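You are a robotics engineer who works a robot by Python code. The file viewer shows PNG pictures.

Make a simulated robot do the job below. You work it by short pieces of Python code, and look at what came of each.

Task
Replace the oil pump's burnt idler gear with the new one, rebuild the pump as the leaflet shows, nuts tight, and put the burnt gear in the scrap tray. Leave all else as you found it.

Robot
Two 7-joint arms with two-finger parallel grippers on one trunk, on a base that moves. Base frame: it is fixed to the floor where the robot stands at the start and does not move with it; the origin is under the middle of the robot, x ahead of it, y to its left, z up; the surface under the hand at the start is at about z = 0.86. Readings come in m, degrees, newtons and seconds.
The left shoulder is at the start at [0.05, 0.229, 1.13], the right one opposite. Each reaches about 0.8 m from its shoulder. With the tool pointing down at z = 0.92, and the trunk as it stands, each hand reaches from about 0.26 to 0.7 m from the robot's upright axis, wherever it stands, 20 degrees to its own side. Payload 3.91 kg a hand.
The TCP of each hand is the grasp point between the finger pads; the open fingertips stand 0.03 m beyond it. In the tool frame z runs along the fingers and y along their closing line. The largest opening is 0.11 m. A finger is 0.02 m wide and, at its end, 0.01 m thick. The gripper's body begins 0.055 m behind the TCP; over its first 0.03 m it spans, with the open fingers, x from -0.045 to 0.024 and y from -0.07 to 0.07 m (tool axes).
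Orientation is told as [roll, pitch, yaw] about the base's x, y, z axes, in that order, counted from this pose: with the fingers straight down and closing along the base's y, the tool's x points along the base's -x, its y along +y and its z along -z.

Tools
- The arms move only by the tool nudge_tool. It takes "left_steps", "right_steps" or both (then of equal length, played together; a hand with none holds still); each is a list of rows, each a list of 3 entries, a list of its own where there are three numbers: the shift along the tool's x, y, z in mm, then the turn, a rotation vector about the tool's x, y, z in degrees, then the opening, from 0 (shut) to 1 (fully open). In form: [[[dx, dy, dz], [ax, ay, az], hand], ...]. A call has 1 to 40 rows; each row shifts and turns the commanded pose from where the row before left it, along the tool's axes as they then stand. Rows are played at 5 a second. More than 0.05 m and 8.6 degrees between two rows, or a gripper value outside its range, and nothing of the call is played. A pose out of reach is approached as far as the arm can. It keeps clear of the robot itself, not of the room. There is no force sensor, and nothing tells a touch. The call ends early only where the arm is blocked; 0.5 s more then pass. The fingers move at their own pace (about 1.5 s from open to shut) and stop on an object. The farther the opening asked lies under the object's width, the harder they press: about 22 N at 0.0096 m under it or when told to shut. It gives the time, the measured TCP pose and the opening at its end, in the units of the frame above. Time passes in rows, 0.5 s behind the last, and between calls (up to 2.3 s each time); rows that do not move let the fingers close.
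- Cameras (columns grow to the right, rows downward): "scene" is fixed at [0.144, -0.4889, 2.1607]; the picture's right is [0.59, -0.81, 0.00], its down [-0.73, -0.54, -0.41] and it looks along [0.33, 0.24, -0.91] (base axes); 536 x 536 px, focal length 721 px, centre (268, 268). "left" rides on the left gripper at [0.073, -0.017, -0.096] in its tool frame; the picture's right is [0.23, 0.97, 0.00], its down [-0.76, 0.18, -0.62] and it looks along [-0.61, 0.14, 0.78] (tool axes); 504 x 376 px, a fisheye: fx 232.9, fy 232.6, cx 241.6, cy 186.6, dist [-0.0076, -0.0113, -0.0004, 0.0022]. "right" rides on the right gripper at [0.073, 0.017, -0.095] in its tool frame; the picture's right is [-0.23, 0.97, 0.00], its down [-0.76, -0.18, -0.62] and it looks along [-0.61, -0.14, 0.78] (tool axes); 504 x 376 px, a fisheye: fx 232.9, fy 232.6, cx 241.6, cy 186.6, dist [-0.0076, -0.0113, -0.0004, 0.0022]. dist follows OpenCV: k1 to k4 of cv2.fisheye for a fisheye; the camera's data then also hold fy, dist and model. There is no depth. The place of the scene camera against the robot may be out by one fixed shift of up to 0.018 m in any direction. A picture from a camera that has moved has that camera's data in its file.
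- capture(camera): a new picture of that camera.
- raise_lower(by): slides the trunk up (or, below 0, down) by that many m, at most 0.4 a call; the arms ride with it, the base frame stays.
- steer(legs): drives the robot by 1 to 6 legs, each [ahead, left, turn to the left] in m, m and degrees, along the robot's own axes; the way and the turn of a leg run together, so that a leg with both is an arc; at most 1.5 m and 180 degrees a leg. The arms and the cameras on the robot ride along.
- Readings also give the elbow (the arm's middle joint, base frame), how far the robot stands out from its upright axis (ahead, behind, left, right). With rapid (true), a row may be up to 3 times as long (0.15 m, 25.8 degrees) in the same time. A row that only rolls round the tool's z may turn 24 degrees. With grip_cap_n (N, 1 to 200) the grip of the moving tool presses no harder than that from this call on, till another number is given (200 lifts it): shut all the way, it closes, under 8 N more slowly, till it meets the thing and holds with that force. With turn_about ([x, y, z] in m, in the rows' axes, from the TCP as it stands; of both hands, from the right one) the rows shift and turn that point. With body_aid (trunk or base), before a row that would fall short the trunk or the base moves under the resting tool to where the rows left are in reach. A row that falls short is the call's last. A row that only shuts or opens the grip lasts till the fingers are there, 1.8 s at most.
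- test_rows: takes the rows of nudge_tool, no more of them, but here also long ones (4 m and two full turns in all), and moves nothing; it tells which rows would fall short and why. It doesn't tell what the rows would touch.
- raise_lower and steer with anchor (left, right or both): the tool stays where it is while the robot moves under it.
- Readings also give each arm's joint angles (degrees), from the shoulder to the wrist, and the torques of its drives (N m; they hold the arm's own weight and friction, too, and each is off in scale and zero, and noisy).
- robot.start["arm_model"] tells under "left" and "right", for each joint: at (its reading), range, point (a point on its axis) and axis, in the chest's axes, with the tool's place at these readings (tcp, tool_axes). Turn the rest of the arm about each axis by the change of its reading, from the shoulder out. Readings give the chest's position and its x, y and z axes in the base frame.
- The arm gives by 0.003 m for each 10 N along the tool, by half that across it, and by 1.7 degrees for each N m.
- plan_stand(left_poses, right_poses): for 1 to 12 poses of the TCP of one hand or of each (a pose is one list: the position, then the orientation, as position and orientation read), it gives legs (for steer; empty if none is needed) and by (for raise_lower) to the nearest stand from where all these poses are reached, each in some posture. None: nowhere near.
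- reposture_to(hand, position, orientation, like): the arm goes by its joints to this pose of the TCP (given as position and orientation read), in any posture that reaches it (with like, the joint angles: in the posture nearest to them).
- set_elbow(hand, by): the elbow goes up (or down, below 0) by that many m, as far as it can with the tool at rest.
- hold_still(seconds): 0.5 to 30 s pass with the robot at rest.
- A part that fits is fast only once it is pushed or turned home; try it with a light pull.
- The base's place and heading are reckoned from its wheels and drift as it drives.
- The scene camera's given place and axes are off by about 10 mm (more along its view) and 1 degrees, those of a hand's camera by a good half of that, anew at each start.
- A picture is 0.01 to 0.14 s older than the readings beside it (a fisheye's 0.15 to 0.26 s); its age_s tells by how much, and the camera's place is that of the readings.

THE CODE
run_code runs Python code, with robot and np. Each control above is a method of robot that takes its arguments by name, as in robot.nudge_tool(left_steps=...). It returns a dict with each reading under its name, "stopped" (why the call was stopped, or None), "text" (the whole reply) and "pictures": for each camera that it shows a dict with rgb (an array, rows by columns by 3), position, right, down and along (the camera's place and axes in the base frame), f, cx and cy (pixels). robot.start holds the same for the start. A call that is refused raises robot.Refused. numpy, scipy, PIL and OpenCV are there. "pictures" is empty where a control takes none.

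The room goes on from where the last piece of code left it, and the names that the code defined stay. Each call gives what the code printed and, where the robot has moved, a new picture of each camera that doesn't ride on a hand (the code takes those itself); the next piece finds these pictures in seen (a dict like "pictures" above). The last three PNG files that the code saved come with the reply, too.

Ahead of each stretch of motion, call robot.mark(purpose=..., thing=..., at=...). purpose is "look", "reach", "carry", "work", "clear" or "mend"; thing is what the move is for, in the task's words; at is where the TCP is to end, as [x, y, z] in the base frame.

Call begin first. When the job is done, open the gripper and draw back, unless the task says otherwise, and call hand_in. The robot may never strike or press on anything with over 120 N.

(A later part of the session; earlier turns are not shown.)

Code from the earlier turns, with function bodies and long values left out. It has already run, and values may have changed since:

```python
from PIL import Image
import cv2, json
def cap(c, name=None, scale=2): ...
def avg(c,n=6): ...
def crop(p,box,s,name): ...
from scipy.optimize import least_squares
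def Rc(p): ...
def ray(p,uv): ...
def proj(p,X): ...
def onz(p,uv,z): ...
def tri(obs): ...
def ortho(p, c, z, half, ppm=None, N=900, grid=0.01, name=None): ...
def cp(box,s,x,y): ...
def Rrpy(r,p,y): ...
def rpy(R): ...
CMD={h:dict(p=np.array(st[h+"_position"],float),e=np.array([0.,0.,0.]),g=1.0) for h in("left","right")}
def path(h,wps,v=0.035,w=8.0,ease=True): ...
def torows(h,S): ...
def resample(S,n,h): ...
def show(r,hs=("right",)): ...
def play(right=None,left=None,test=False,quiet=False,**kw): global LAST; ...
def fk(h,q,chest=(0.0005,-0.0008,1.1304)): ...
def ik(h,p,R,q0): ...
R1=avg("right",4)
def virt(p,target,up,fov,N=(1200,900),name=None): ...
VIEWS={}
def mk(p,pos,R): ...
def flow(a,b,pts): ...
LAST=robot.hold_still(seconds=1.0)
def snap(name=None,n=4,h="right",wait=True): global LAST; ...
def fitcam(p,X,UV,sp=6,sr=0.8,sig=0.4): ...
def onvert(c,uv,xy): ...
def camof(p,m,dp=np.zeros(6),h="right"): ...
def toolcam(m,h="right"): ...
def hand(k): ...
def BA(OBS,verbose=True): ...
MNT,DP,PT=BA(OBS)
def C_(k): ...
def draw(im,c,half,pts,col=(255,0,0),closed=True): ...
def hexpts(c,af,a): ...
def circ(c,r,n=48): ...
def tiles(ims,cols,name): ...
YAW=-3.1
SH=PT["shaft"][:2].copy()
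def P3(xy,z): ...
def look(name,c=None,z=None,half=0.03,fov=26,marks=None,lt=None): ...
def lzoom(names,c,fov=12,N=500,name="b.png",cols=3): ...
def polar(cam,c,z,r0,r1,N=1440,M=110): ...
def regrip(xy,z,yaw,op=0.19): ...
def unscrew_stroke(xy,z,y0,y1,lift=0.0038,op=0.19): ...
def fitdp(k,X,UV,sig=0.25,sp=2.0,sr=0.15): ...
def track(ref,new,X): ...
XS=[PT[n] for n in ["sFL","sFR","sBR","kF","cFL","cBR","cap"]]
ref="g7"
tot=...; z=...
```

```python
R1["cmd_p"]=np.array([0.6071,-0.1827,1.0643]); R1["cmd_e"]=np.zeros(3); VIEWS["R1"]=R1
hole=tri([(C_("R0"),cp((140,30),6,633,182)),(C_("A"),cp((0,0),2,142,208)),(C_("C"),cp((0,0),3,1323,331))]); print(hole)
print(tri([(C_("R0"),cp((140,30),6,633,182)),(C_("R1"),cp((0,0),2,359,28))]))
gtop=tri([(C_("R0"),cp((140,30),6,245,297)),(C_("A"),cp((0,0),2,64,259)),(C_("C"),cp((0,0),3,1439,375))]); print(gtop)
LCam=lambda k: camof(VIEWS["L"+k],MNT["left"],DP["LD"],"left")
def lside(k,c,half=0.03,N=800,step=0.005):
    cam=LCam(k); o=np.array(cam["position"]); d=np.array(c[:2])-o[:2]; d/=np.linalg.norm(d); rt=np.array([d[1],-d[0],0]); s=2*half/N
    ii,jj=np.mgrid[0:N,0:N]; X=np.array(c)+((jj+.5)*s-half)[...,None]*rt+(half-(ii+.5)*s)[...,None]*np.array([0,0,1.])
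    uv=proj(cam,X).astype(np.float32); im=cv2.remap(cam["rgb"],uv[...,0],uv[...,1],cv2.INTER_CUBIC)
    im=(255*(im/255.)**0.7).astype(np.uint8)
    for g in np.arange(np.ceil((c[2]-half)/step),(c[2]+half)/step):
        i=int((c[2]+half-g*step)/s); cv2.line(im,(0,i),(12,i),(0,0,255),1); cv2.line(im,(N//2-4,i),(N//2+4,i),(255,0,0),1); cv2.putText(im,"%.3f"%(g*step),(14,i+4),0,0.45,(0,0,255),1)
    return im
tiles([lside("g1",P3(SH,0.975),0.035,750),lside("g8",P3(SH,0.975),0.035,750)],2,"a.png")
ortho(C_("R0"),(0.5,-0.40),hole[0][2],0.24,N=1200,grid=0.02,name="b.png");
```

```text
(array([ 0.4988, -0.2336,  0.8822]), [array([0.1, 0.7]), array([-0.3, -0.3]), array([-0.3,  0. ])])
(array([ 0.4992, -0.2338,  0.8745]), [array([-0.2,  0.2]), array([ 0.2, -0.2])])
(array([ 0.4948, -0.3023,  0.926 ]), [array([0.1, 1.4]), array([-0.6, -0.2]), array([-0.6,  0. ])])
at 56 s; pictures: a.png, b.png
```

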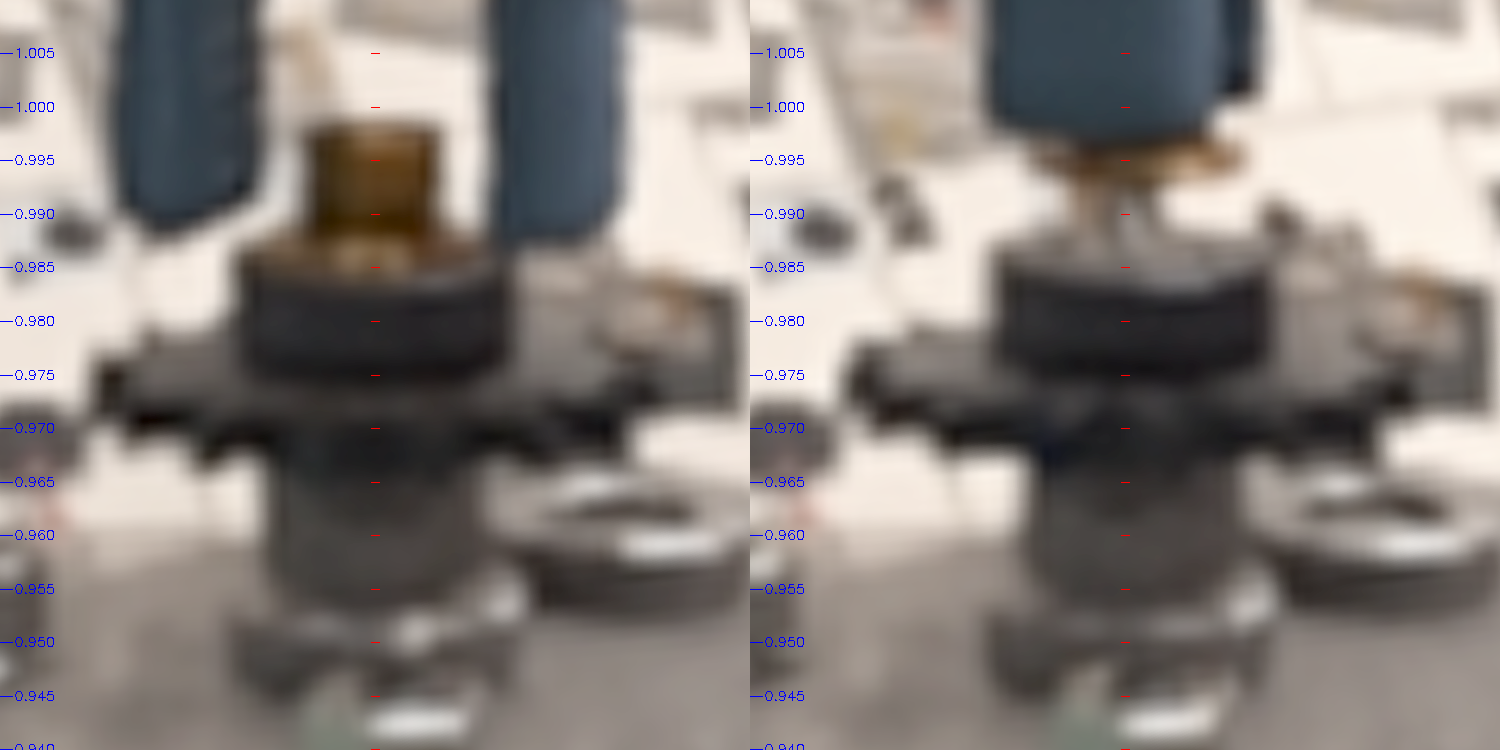

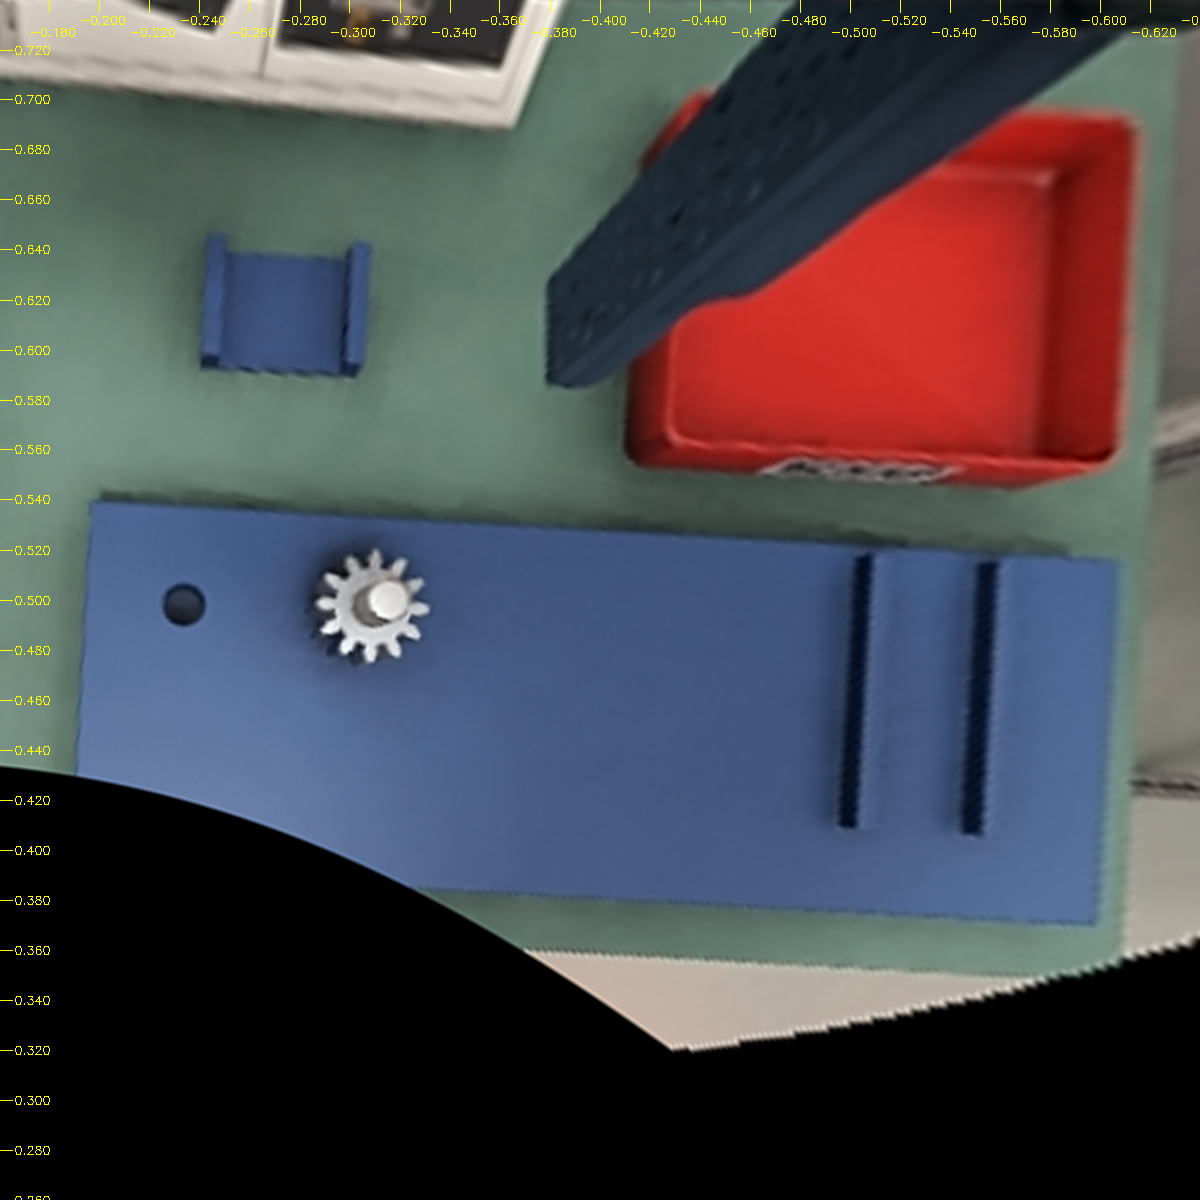

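```python
def curve(pts,e1=None,g1=None,h="right",vmax=0.04,acc=0.012,rad=0.04,v0=0.006,v1=0.004,espan=(0.08,0.92),gspan=(0.1,0.8),start=None):
    """rounded polyline from the commanded pose through pts; turn and opening are spread along the way"""
    c=start or (CMD[h]["p"],CMD[h]["e"],CMD[h]["g"]); P=[np.array(c[0],float)]+[np.array(p,float) for p in pts]
    e0=np.array(c[1],float); e1=e0 if e1 is None else np.array(e1,float); g0=c[2]; g1=g0 if g1 is None else g1
    Q=[P[0]]
    for i in range(1,len(P)-1):
        a,b,d=P[i-1],P[i],P[i+1]; la,lb=np.linalg.norm(b-a),np.linalg.norm(d-b)
        ra=min(rad,la*0.5); rb=min(rad*1.5,lb*0.5)
        if i==len(P)-2: ra=min(rad*1.5,la*0.5); rb=min(rad,lb*0.5)
        s,t=b+(a-b)/la*ra,b+(d-b)/lb*rb
        for u in np.linspace(0,1,15): Q.append((1-u)**2*s+2*u*(1-u)*b+u*u*t)
    Q.append(P[-1]); Q=np.array(Q); L=np.r_[0,np.cumsum(np.linalg.norm(np.diff(Q,axis=0),axis=1))]; Lt=L[-1]
    ang=np.linalg.norm(e1-e0); vm=min(vmax,8.2/ang*Lt*(espan[1]-espan[0]) if ang>1e-6 else 9)
    ss=np.linspace(0,Lt,800); vv=np.minimum(vm,np.minimum(np.sqrt(v0**2+2*acc*ss),np.sqrt(v1**2+2*acc*(Lt-ss))))
    tt=np.r_[0,np.cumsum(np.diff(ss)/((vv[1:]+vv[:-1])/2))]; n=int(np.ceil(tt[-1])); out=[]
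    for k in range(1,n+1):
        s=np.interp(k*tt[-1]/n,tt,ss); p=np.array([np.interp(s,L,Q[:,j]) for j in range(3)]); u=s/Lt
        fe=np.clip((u-espan[0])/(espan[1]-espan[0]),0,1); fg=np.clip((u-gspan[0])/(gspan[1]-gspan[0]),0,1)
        out.append((p,e0+(e1-e0)*fe,g0+(g1-g0)*fg))
    return out
PARK={"brass":np.array([0.495,-0.375])}
S=curve([P3(SH,1.07),P3(PARK["brass"],1.03),P3(PARK["brass"],0.932)],e1=(0,0,YAW-30))
play(right=S,test=True)
robot.mark(purpose="carry",thing="brass sprocket nut",at=list(P3(PARK["brass"],0.917)))
play(right=S)
snap("m1"); crop(VIEWS["m1"],(0,0,504,260),3,"a.png")
snap("Lm1",4,"left",wait=False); tiles([lside("m1",P3(SH,0.975),0.035,750)],1,"b.png")
```

```text
17 every row is in reach
right t 59.6 pos [0.4935, -0.3754, 0.9325] err mm [-1.5 -0.4  0.5] ori [0.0, 0.0, -32.9] cmd [  0.    0.  -33.1] w 0.0126 
   q [86.8, 79.3, -88.3, 101.4, -90.9, 88.7, -124.9] tq [8.92, 0.45, 9.62, -0.77, 0.07, 0.18, 0.05]
at 60 s; pictures: scene, a.png, b.png
```

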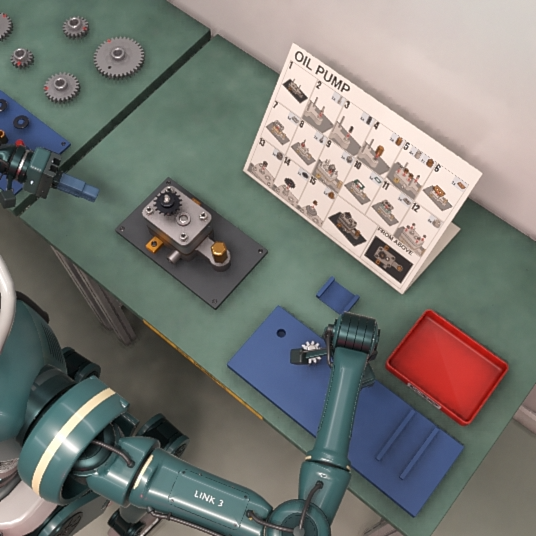

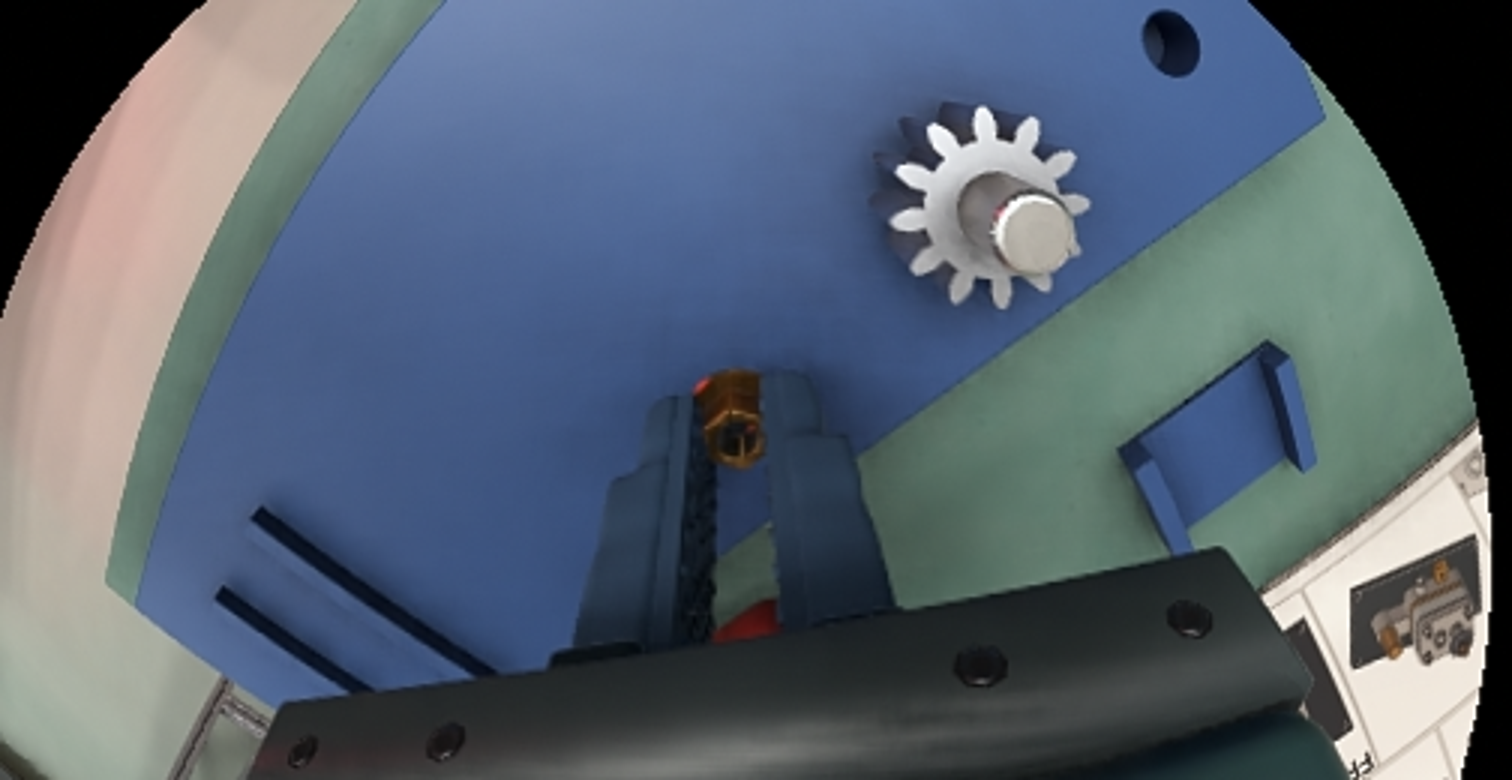

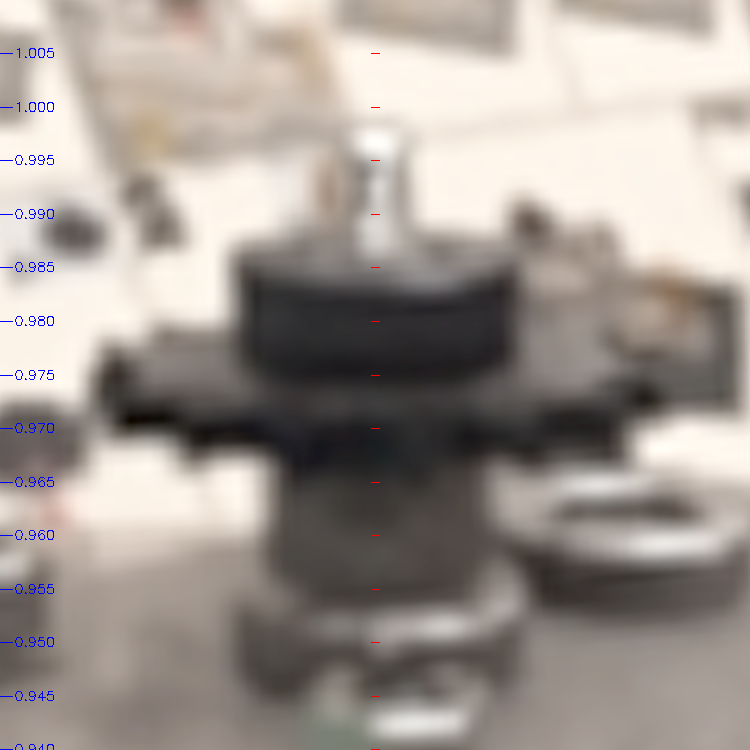

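```python
m1=C_("m1"); r0=C_("R0")
c3=lambda x,y: cp((0,0),3,x,y); r6=lambda x,y: cp((140,30),6,x,y)
for n,a,b in [("hole",(1171,43),(633,182)),("gtop",(1036,235),(245,297)),("matcorner",(1326,118),(855,335)),("U near right top",(1136,462),(428,662)),("U far left top",(1315,468),(733,795))]:
    print(n,tri([(m1,c3(*a)),(r0,r6(*b))]))
print(tri([(m1,c3(1171,43)),(r0,r6(633,182)),(C_("A"),cp((0,0),2,142,208)),(C_("C"),cp((0,0),3,1323,331))]))
tiles([ortho(c,(0.495,-0.302),0.905,0.03,N=600,grid=0.005) for c in (m1,r0)],2,"a.png")
tiles([ortho(c,(0.46,-0.53),0.882,0.08,N=700,grid=0.01) for c in (m1,r0)],2,"b.png")
```

```text
hole (array([ 0.4999, -0.234 ,  0.8768]), [array([-0.6, -1.6]), array([-0.1,  1. ])])
gtop (array([ 0.4954, -0.3044,  0.9215]), [array([-0.6, -3.3]), array([-0.5,  1.5])])
matcorner (array([ 0.5416, -0.1966,  0.8785]), [array([-0.5, -2. ]), array([-0.3,  1.3])])
U near right top (array([ 0.5991, -0.3076,  0.8717]), [array([ 0.1, -1.1]), array([-0.4,  0.6])])
U far left top (array([ 0.6542, -0.2455,  0.8735]), [array([ 0.4, -2.6]), array([-1. ,  1.6])])
(array([ 0.499 , -0.235 ,  0.8806]), [array([ 0.7, -1.8]), array([-1.1,  1. ]), array([-0.2, -0.2]), array([-0.3, -0.5])])
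at 60 s; pictures: a.png, b.png
```

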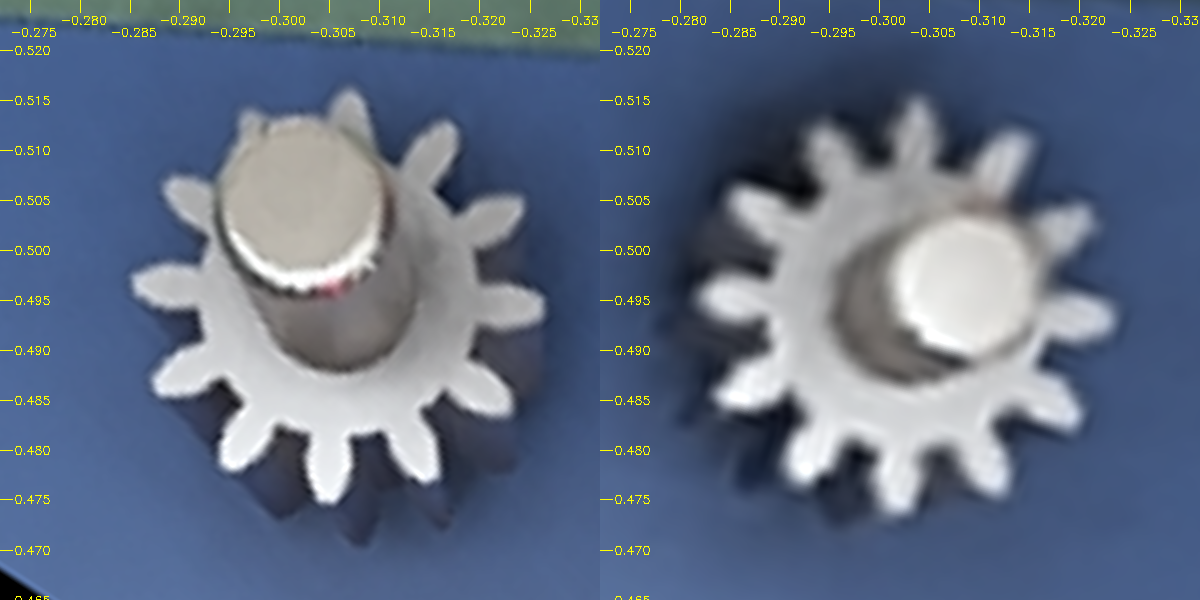

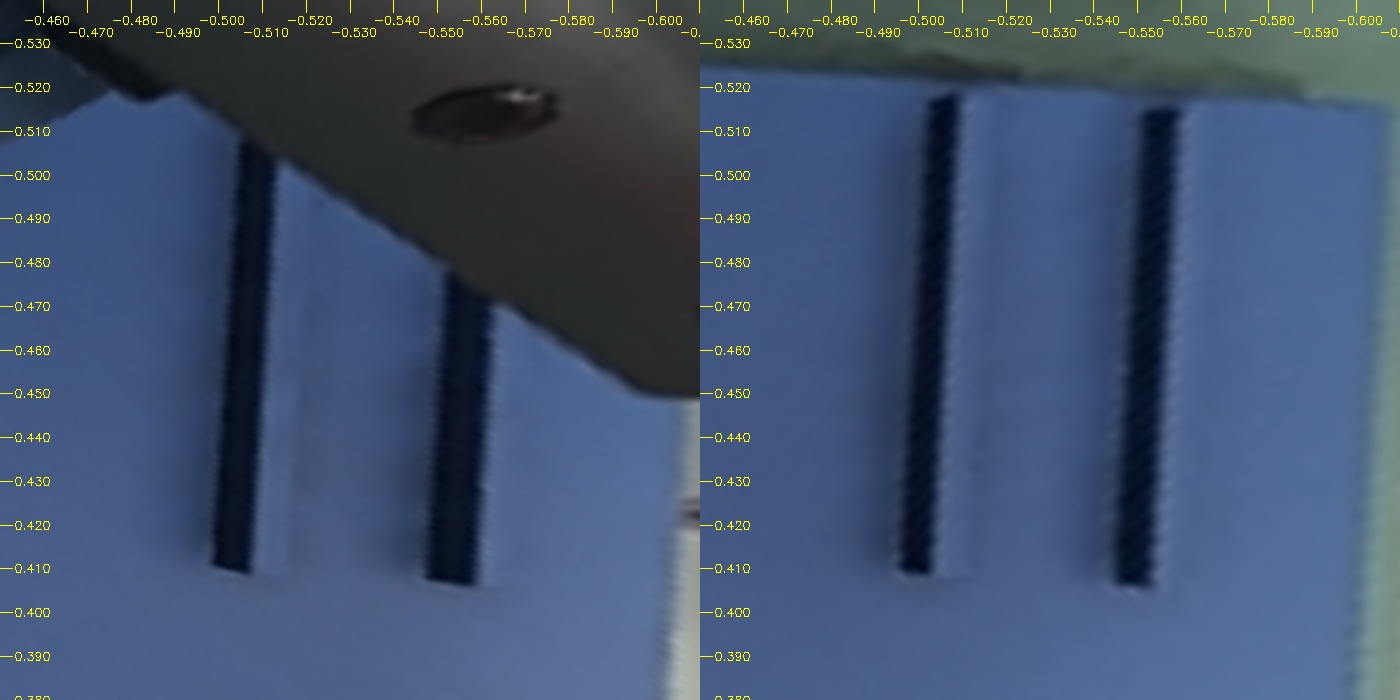

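```python
play(right=path("right",[(P3(PARK["brass"],0.918),None,None,0.007),(P3(PARK["brass"],0.9138),None,None,0.0025)]))
snap("m2"); show(LAST)
XG=[onz(m1,c3(1171,43),0.880),onz(m1,c3(1326,118),0.880),onz(m1,c3(1036,235),0.921),onz(m1,c3(910,218),0.903),onz(m1,c3(1000,295),0.903),onz(m1,c3(260,515),0.884),onz(m1,c3(225,595),0.884),onz(m1,c3(1270,345),0.87)]
def track(ref,new,X,win=15):
    X=np.array(X); uv=proj(C_(ref),X); u2=proj(camof(VIEWS[new],MNT["right"]),X)
    ok=(uv[:,1]>8)&(uv[:,0]>40)&(uv[:,0]<460)&(u2[:,1]>8)&(u2[:,0]>40)&(u2[:,0]<460); X=X[ok]; uv=uv[ok]; u2=u2[ok]
    ga=cv2.cvtColor(VIEWS[ref]["rgb"],cv2.COLOR_RGB2GRAY); gb=cv2.cvtColor(VIEWS[new]["rgb"],cv2.COLOR_RGB2GRAY)
    q,s,e=cv2.calcOpticalFlowPyrLK(ga,gb,np.float32(uv).reshape(-1,1,2),np.float32(u2).reshape(-1,1,2),winSize=(win,win),maxLevel=1,flags=cv2.OPTFLOW_USE_INITIAL_FLOW)
    return fitdp(new,X,q.reshape(-1,2))
print(track("m1","m2",XG))
crop(VIEWS["m2"],(190,90,300,180),8,"a.png")
```

```text
right t 61.1 pos [0.4949, -0.3741, 0.9147] err mm [-0.1  0.9  0.9] ori [0.1, -0.1, -32.9] cmd [  0.    0.  -33.1] w 0.0126 
   q [84.8, 78.9, -89.2, 101.0, -91.8, 85.9, -125.0] tq [6.07, 1.73, 7.53, -0.11, -0.04, 0.21, 0.01]  
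right t 61.6 pos [0.4949, -0.3741, 0.9147] err mm [-0.1  0.9  0.9] ori [0.1, -0.1, -32.9] cmd [  0.    0.  -33.1] w 0.0126 
   q [84.8, 79.0, -89.1, 101.1, -91.8, 85.9, -124.9] tq [6.55, 1.59, 7.26, -0.42, 0.0, 0.25, 0.01]  
(array([1.2455, 0.2942, 1.3029, 0.3351, 0.007 , 0.068 ]), array([[  0.0515,   1.3918],
       [  5.3941,  -6.8123],
       [  7.5637, 121.1311],
       [ -0.4185,  -0.877 ],
       [ -0.3704,  -0.4207],
       [  0.313 ,  -0.0381],
       [ -0.0257,   0.155 ],
       [ -0.2267,   0.117 ]]))
at 62 s; pictures: scene, a.png
```

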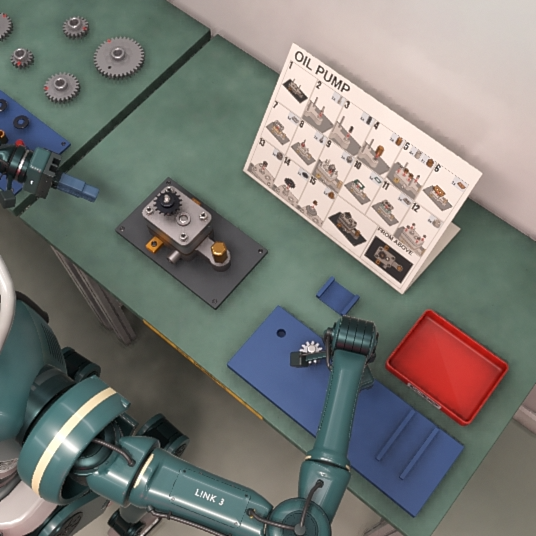

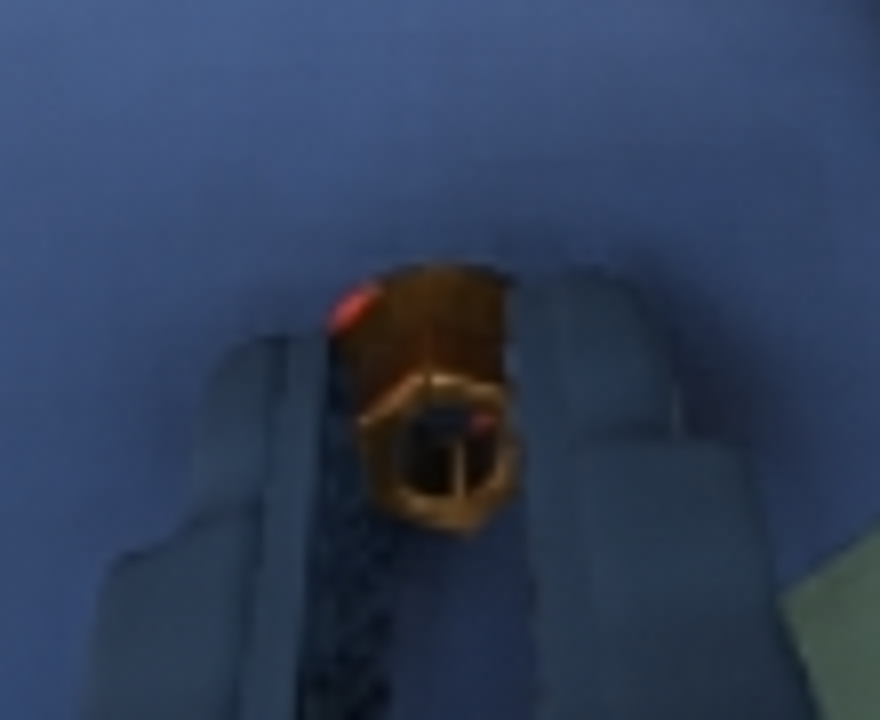

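```python
MATZ=0.8805
PARKP={"brass":(CMD["right"]["p"].copy(),CMD["right"]["e"].copy())}
robot.mark(purpose="clear",thing="brass sprocket nut",at=list(P3(PARK["brass"],0.95)))
play(right=path("right",[(P3(PARK["brass"],0.9152),None,None),(None,None,0.22)]),quiet=True)
snap("m3",wait=False)
robot.mark(purpose="reach",thing="sprocket",at=list(P3(SH,1.008)))
play(right=curve([P3(PARK["brass"],1.03),P3(SH,1.075),P3(SH,1.035)],g1=0.40))
cam,lc=look("s1")
im=ortho(cam,SH,0.9855,0.03,N=800,grid=0.005); draw(im,SH,0.03,circ(SH,0.013)); Image.fromarray(im).save("b.png")
crop(VIEWS["m3"],(190,90,300,180),8,"c.png")
```

```text
right t 66.2 pos [0.5542, 0.0696, 1.0329] err mm [-0.5 -1.  -2.1] ori [0.1, 0.2, -33.0] cmd [  0.    0.  -33.1] w 0.0445 
   q [100.1, 10.2, -86.6, 79.5, -81.1, 96.7, -76.8] tq [14.4, 1.46, 9.27, -1.11, 0.06, 0.07, -0.04]  
right t 66.7 pos [0.5543, 0.0697, 1.0328] err mm [-0.4 -0.9 -2.2] ori [0.1, 0.1, -32.9] cmd [  0.    0.  -33.1] w 0.0445 
   q [100.1, 10.2, -86.6, 79.5, -81.1, 96.7, -76.9] tq [14.47, 0.9, 9.18, -1.46, 0.06, 0.08, 0.01]
at 67 s; pictures: scene, a.png, b.png, c.png
```

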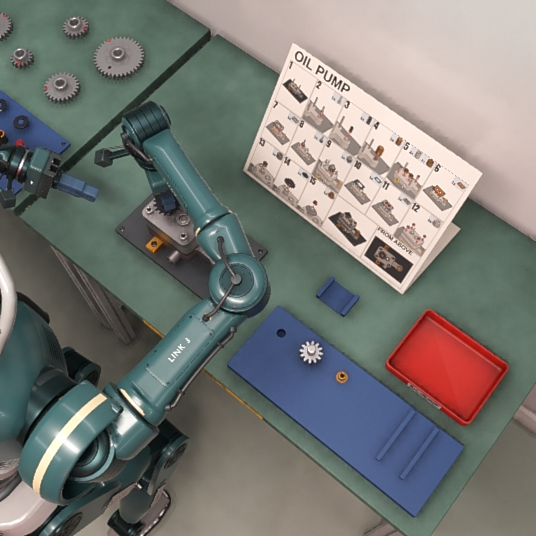

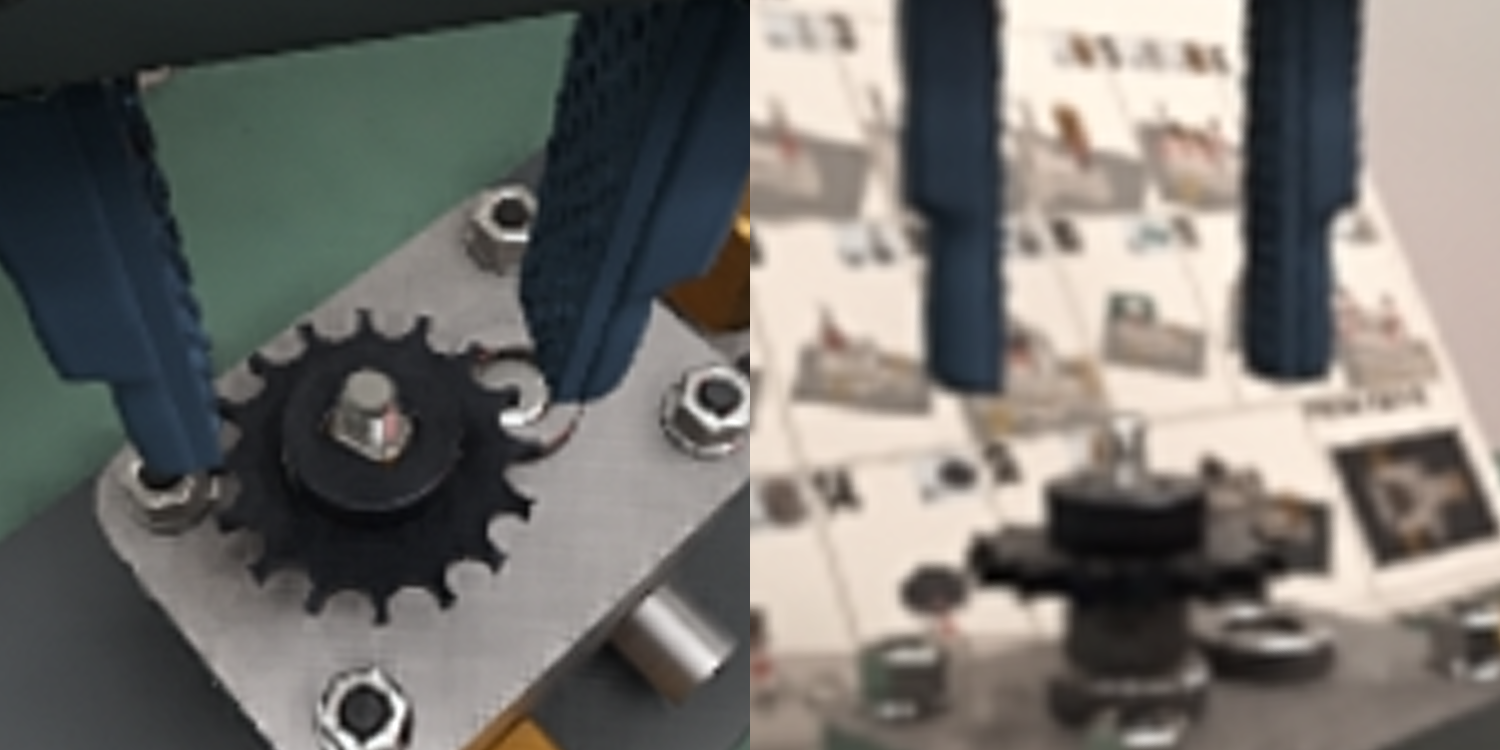

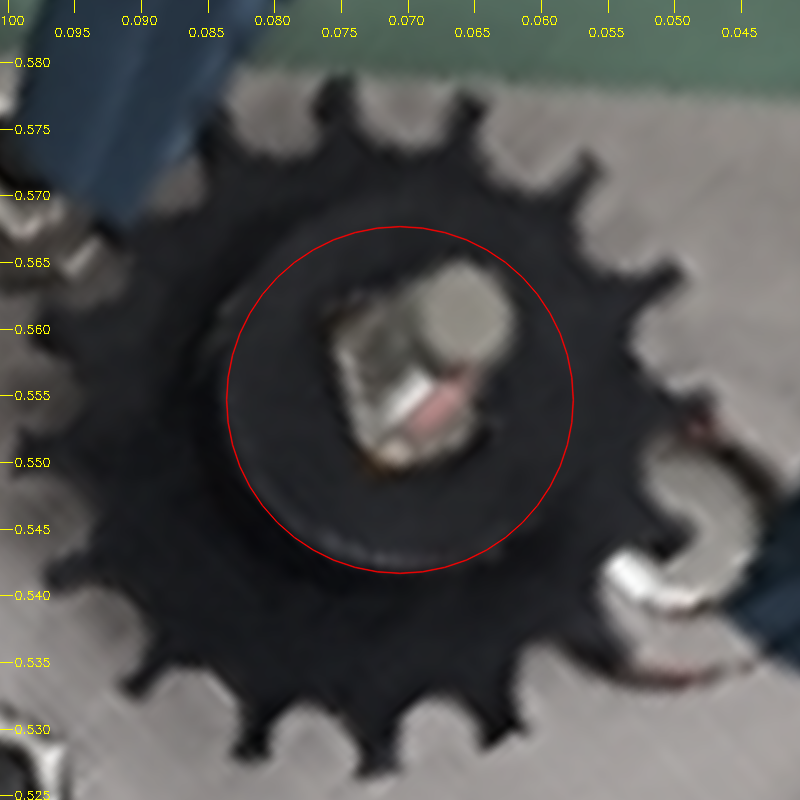

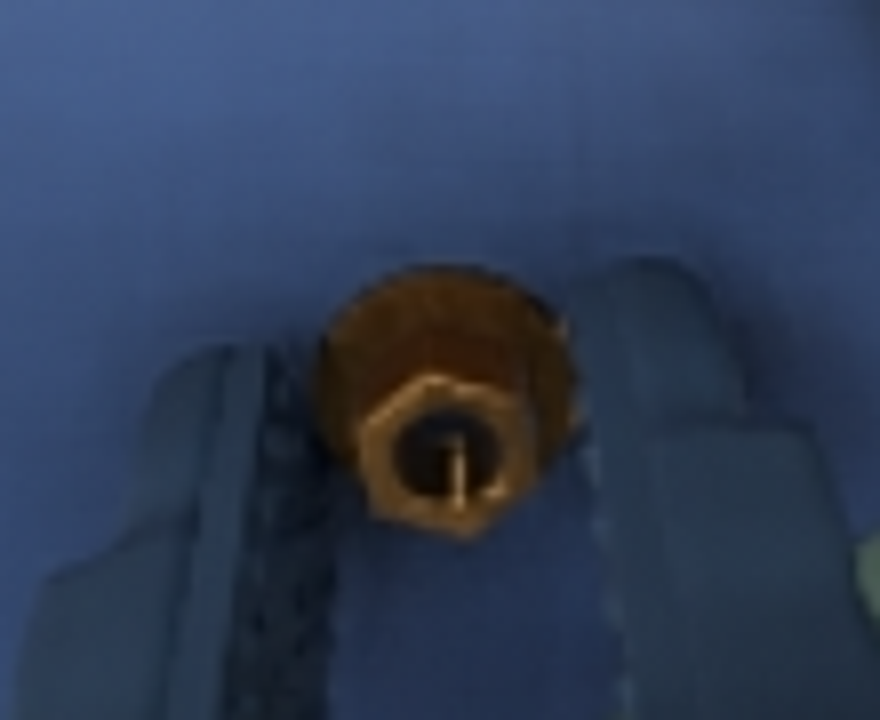

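```python
REFS=["A","B","C","D3"]
FEAT={n:(PT[n],hw) for n,hw in dict(cFL=0.016,cFR=0.016,cBL=0.016,cBR=0.016,kF=0.011,kB=0.011,cap=0.014).items()}
def gray(im): 
    g=cv2.cvtColor(im,cv2.COLOR_RGB2GRAY).astype(np.float32); g=np.log(g+20); return cv2.GaussianBlur(g,(0,0),2)-cv2.GaussianBlur(g,(0,0),10)
def match(ca,cb,X,hw,srch=0.004,res=0.00025):
    Na=int(2*hw/res); Nb=Na+2*int(srch/res); hb=Nb*res/2
    a=gray(ortho(ca,X,X[2],hb,N=Nb,grid=0)); m=(Nb-Na)//2; a=a[m:m+Na,m:m+Na]; b=gray(ortho(cb,X,X[2],hb,N=Nb,grid=0))
    c=cv2.matchTemplate(b,a,cv2.TM_CCOEFF_NORMED); i,j=np.unravel_index(c.argmax(),c.shape)
    if i in(0,c.shape[0]-1) or j in(0,c.shape[1]-1): return None,0
    di=(c[i-1,j]-c[i+1,j])/(2*(c[i-1,j]-2*c[i,j]+c[i+1,j])); dj=(c[i,j-1]-c[i,j+1])/(2*(c[i,j-1]-2*c[i,j]+c[i,j+1]))
    return X+np.array([-(i+di-m)*res,-(j+dj-m)*res,0]),c[i,j]
def invis(c,X):
    u,v=proj(c,X); return 6<v<240-0.17*(u-90) and np.hypot(u-241.6,v-186.6)<240
def locate(k,feats=None,refs=None,verbose=True,thr=0.72,store=True):
    feats=feats or FEAT; refs=refs or REFS; cb=camof(VIEWS[k],MNT["right"]); Xs=[];UV=[];nm=[]
    for n,(X,hw) in feats.items():
        if not invis(cb,X): continue
        best=(None,0,None)
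        for r in refs:
            if r==k: continue
            ca=C_(r)
            if not invis(ca,X): continue
            Y,sc=match(ca,cb,X,hw)
            if sc>best[1]: best=(Y,sc,r)
        if best[1]>thr: Xs.append(X); UV.append(proj(cb,best[0])); nm.append("%s/%s/%.2f"%(n,best[2],best[1]))
    if len(Xs)<2: print("locate: too few",nm); return None
    d,res=fitdp(k,np.array(Xs),np.array(UV),sig=0.2,sp=1.5,sr=0.15)
    if verbose: print("locate",k,"dp",d.round(2),nm,"res",np.linalg.norm(res,axis=1).round(1))
    if store: DP[k]=d
    return d
FEAT2=dict(FEAT); FEAT2.update({n:(PT[n],0.006) for n in ["sFL","sFR","sBL","sBR"]})
for k in ["g1","g2","g3","g5","g7","g8","s1"]:
    locate(k,store=False); locate(k,FEAT2); print("    read",((VIEWS[k]["rd_p"]-VIEWS[k]["cmd_p"])*1000).round(1))
```

```text
locate: too few []
locate g1 dp [-0.24  0.73 -1.06  0.03 -0.01  0.13] ['sFR/D3/0.92', 'sBL/C/0.77', 'sBR/D3/0.94'] res [0.1 0.1 0. ]
    read [-1.6 -0.1 -1.8]
locate g2 dp [-0.14 -0.09 -0.18 -0.    0.03  0.26] ['cFL/C/0.73', 'cBL/C/0.90', 'cBR/C/0.80', 'kB/C/0.86', 'cap/C/0.87'] res [0.1 0.2 0.1 0.  0.2]
locate g2 dp [ 0.06  0.22 -0.27 -0.1   0.12  0.26] ['cFL/C/0.73', 'cBL/C/0.90', 'cBR/C/0.80', 'kB/C/0.86', 'cap/C/0.87', 'sFR/C/0.86', 'sBL/C/0.97', 'sBR/C/0.96'] res [0.  0.2 0.1 0.1 0.2 0.  0.1 0.1]
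    read [ 0.3 -0.1  0. ]
locate g3 dp [-0.21  0.18  0.21 -0.34 -0.06  0.25] ['cFL/A/0.77', 'cBR/A/0.74', 'kF/A/0.79', 'cap/A/0.86'] res [0.1 0.2 0.  0.1]
locate g3 dp [-0.44  0.74  0.03 -0.51 -0.11  0.26] ['cFL/A/0.77', 'cBR/A/0.74', 'kF/A/0.79', 'cap/A/0.86', 'sFL/A/0.97', 'sFR/A/0.95', 'sBR/A/0.98'] res [0.1 0.1 0.2 0.1 0.1 0.1 0.3]
    read [ 0.9  0.5 -1.1]
locate g5 dp [-1.21 -0.73 -1.45 -0.27  0.04 -0.01] ['cFL/A/0.83', 'cBR/A/0.75', 'kF/A/0.80', 'cap/A/0.87'] res [0.1 0.2 0.1 0.2]
locate g5 dp [-1.48 -0.18 -1.67 -0.44 -0.02 -0.01] ['cFL/A/0.83', 'cBR/A/0.75', 'kF/A/0.80', 'cap/A/0.87', 'sFL/A/0.96', 'sFR/A/0.96', 'sBR/A/0.97'] res [0.1 0.2 0.1 0.2 0.1 0.1 0.3]
    read [-0.5  0.3 -2.8]
locate g7 dp [-0.47  0.41 -0.83 -0.38  0.09  0.13] ['cFL/A/0.84', 'cBR/A/0.77', 'kF/A/0.74', 'cap/A/0.88'] res [0.1 0.3 0.1 0.4]
locate g7 dp [-0.51  0.94 -1.03 -0.54  0.1   0.16] ['cFL/A/0.84', 'cBR/A/0.77', 'kF/A/0.74', 'cap/A/0.88', 'sFL/A/0.96', 'sFR/A/0.96', 'sBR/A/0.97'] res [0.  0.3 0.  0.2 0.1 0.1 0.4]
    read [ 0.6  0.5 -2.8]
locate g8 dp [-0.97 -0.56 -0.17 -0.06  0.05  0.17] ['cFL/A/0.84', 'kF/A/0.79', 'cap/A/0.89'] res [0.1 0.1 0.1]
locate g8 dp [-1.11 -0.19 -0.23 -0.17  0.01  0.19] ['cFL/A/0.84', 'kF/A/0.79', 'cap/A/0.89', 'sFL/A/0.97', 'sFR/A/0.96', 'sBR/A/0.97'] res [0.  0.1 0.1 0.1 0.1 0.2]
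    read [-0.4 -0.3 -1.2]
locate: too few []
locate s1 dp [-1.18  0.34 -1.01 -0.01  0.03  0.27] ['sFL/A/0.91', 'sFR/A/0.92', 'sBR/A/0.87'] res [0.1 0.3 0.1]
    read [-0.4 -0.9 -2.2]
at 67 s; pictures: none, as the robot has not moved
```

```python
play(right=path("right",[(P3(SH+[0.0008,0],1.014),None,0.33,0.008),(P3(SH+[0.0008,0],1.0090),None,0.33,0.003)]),quiet=True)
snap("s2"); d=locate("s2",FEAT2); show(LAST)
e=(VIEWS["s2"]["cmd_p"][:2]+d[:2]/1000)-SH; print("off",e*1000)
if np.linalg.norm(e)<0.0009:
    play(right=path("right",[(None,None,0.0)]))
    cam,lc=look("s3"); locate("s3",FEAT2)
```

```text
locate s2 dp [-1.43  2.13  0.4  -0.29 -0.03  0.36] ['cFR/B/0.76', 'sFL/A/0.89', 'sFR/B/0.94'] res [0.3 0.1 0.1]
right t 68.5 pos [0.5546, 0.0722, 1.0086] err mm [-0.9  1.6 -0.4] ori [0.1, 0.1, -32.9] cmd [  0.    0.  -33.1] w 0.0363 
   q [98.7, 10.3, -89.2, 80.4, -81.9, 93.7, -76.7] tq [14.75, 1.13, 9.26, -1.21, 0.04, 0.09, -0.03]  
off [-0.6309  2.1324]
at 69 s; pictures: scene
```

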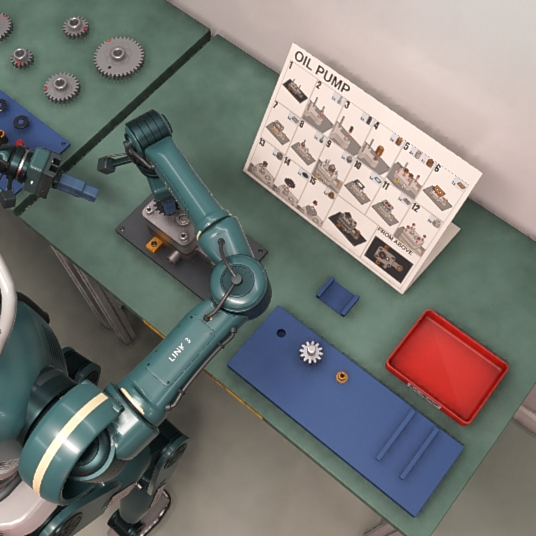

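```python
snap("Ls2",4,"left",wait=False)
c0=camof(VIEWS["s2"],MNT["right"]); cm=VIEWS["s2"]["cmd_p"]
im=ortho(c0,cm,0.9975,0.025,N=750,grid=0.005); draw(im,cm,0.025,circ(cm,0.0033)); 
im2=ortho(c0,cm,0.9855,0.025,N=750,grid=0.005); im2=(255*(im2/255.)**0.6).astype(np.uint8); draw(im2,cm,0.025,circ(cm,0.013)); 
tiles([im,im2],2,"a.png"); tiles([lside("s2",P3(SH,0.98),0.035,750)],1,"b.png")
for k in ["g1","g8","s1","s2"]:
    p=VIEWS[k]; P,Q,_=fk("right",p["q"],p["chest"]); print(k,((P-p["cmd_p"])*1000).round(2),rpy(Q).round(2),p["chest"],DP[k][:3].round(1))
```

```text
g1 [-0.09  0.29 -1.54] [ -0.17  -0.02 117.07] [0.0812 0.06   1.1292] [-0.2  0.7 -1.1]
g8 [-0.45 -0.72 -2.11] [ 0.13  0.04 26.9 ] [0.0812 0.0604 1.1294] [-1.1 -0.2 -0.2]
s1 [-0.46 -0.71 -1.54] [  0.15   0.05 -32.96] [0.0808 0.0606 1.1293] [-1.2  0.3 -1. ]
s2 [-0.94  0.63 -0.43] [  0.03   0.05 -32.87] [0.0808 0.0606 1.1293] [-1.4  2.1  0.4]
at 69 s; pictures: a.png, b.png
```

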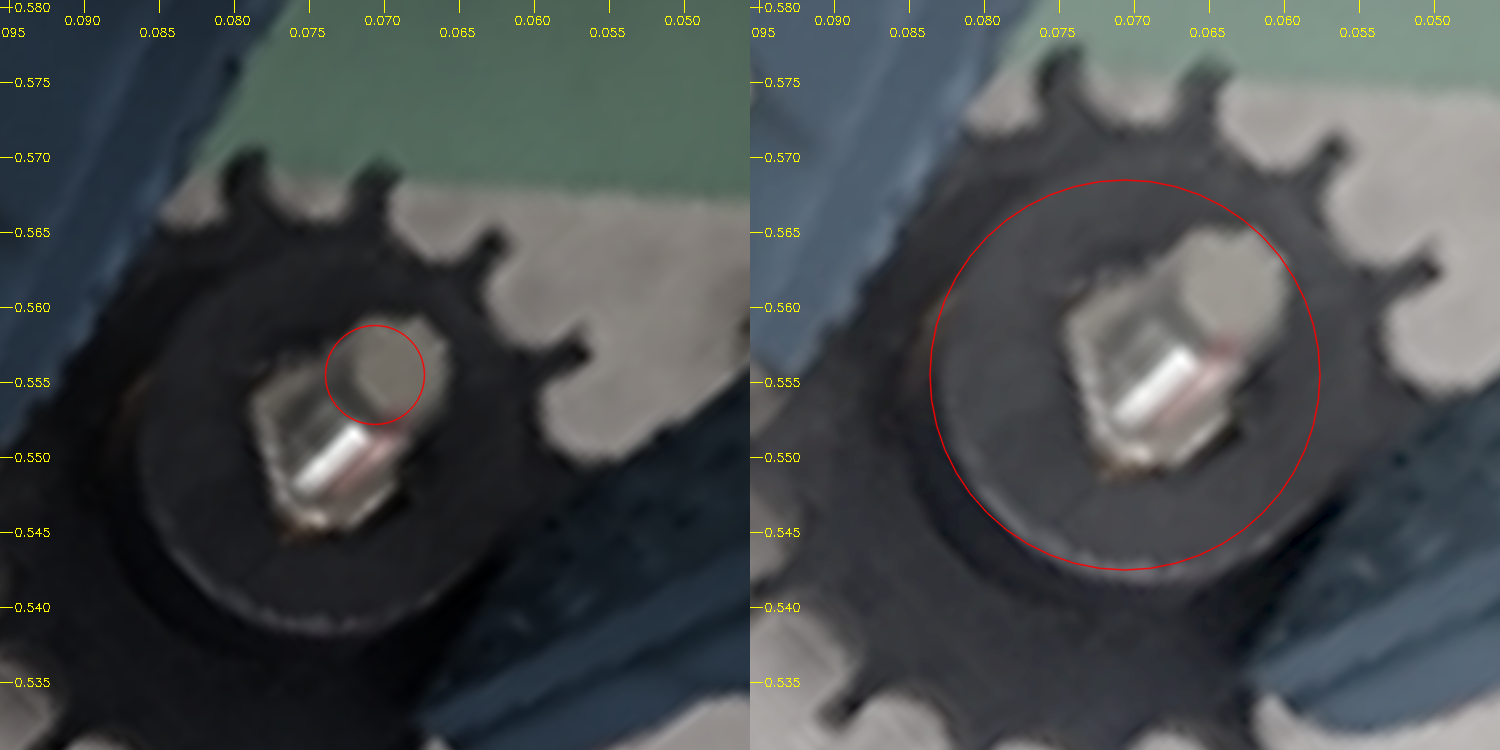

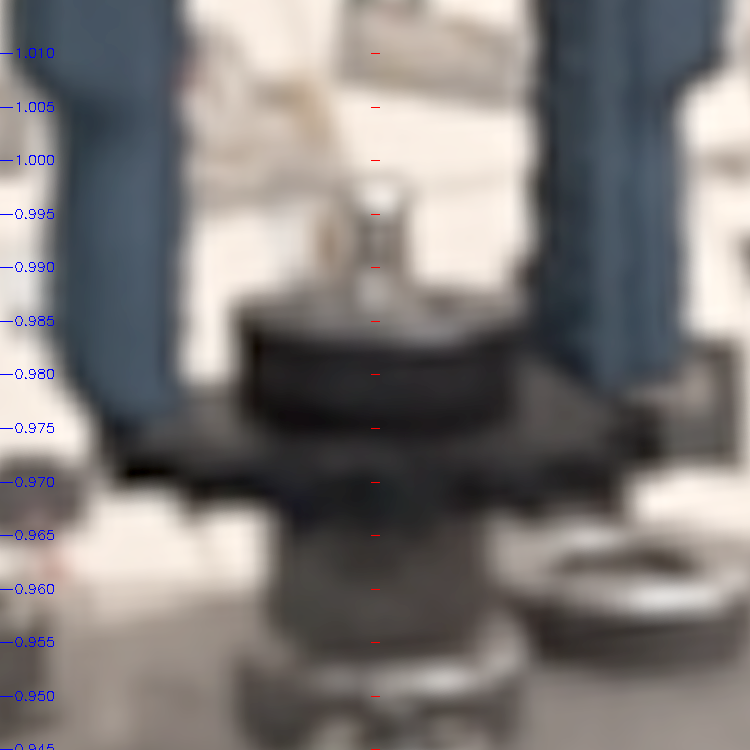

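```python
p=CMD["right"]["p"]+np.array([0.0003,-0.0014,0])
play(right=path("right",[(p,None,None),(None,None,0.0)]))
cam,lc=look("s3"); locate("s3",FEAT2)
def direct(k,zs,rs,half=0.02,N=500,cam=None,gam=0.7):
    c0=cam or camof(VIEWS[k],MNT["right"]); cm=VIEWS[k]["cmd_p"]; out=[]
    for z,r in zip(zs,rs):
        im=ortho(c0,cm,z,half,N=N,grid=0); im=(255*(im/255.)**gam).astype(np.uint8)
        for q in np.atleast_1d(r): draw(im,cm,half,circ(cm,q))
        cv2.putText(im,"%s z%.4f %.0fpx/mm"%(k,z,N/2/half/1000),(4,14),0,0.5,(255,255,0),1); out.append(im)
    return out
tiles(direct("s3",[0.9975,0.9855],[0.0033,0.013],0.025,750),2,"b.png")
```

```text
right t 69.2 pos [0.5553, 0.0703, 1.01] err mm [-0.5  1.1  1. ] ori [0.1, 0.1, -32.9] cmd [  0.    0.  -33.1] w 0.0272 
   q [98.7, 10.6, -89.2, 80.6, -81.9, 93.7, -76.6] tq [14.67, 0.41, 9.29, -1.37, 0.13, 0.11, -0.02]  
right t 69.7 pos [0.5553, 0.0704, 1.01] err mm [-0.5  1.2  1. ] ori [0.1, 0.0, -32.9] cmd [  0.    0.  -33.1] w 0.0269 
   q [98.7, 10.5, -89.2, 80.6, -81.9, 93.7, -76.6] tq [14.47, 0.11, 9.12, -1.34, 0.19, 0.06, -0.04]  
locate s3 dp [-1.64  1.66  0.25 -0.19 -0.01  0.34] ['cap/B/0.75', 'sFL/A/0.90', 'sFR/B/0.94', 'sBL/B/0.86'] res [0.4 0.2 0.1 0.5]
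at 70 s; pictures: scene, a.png, b.png
```

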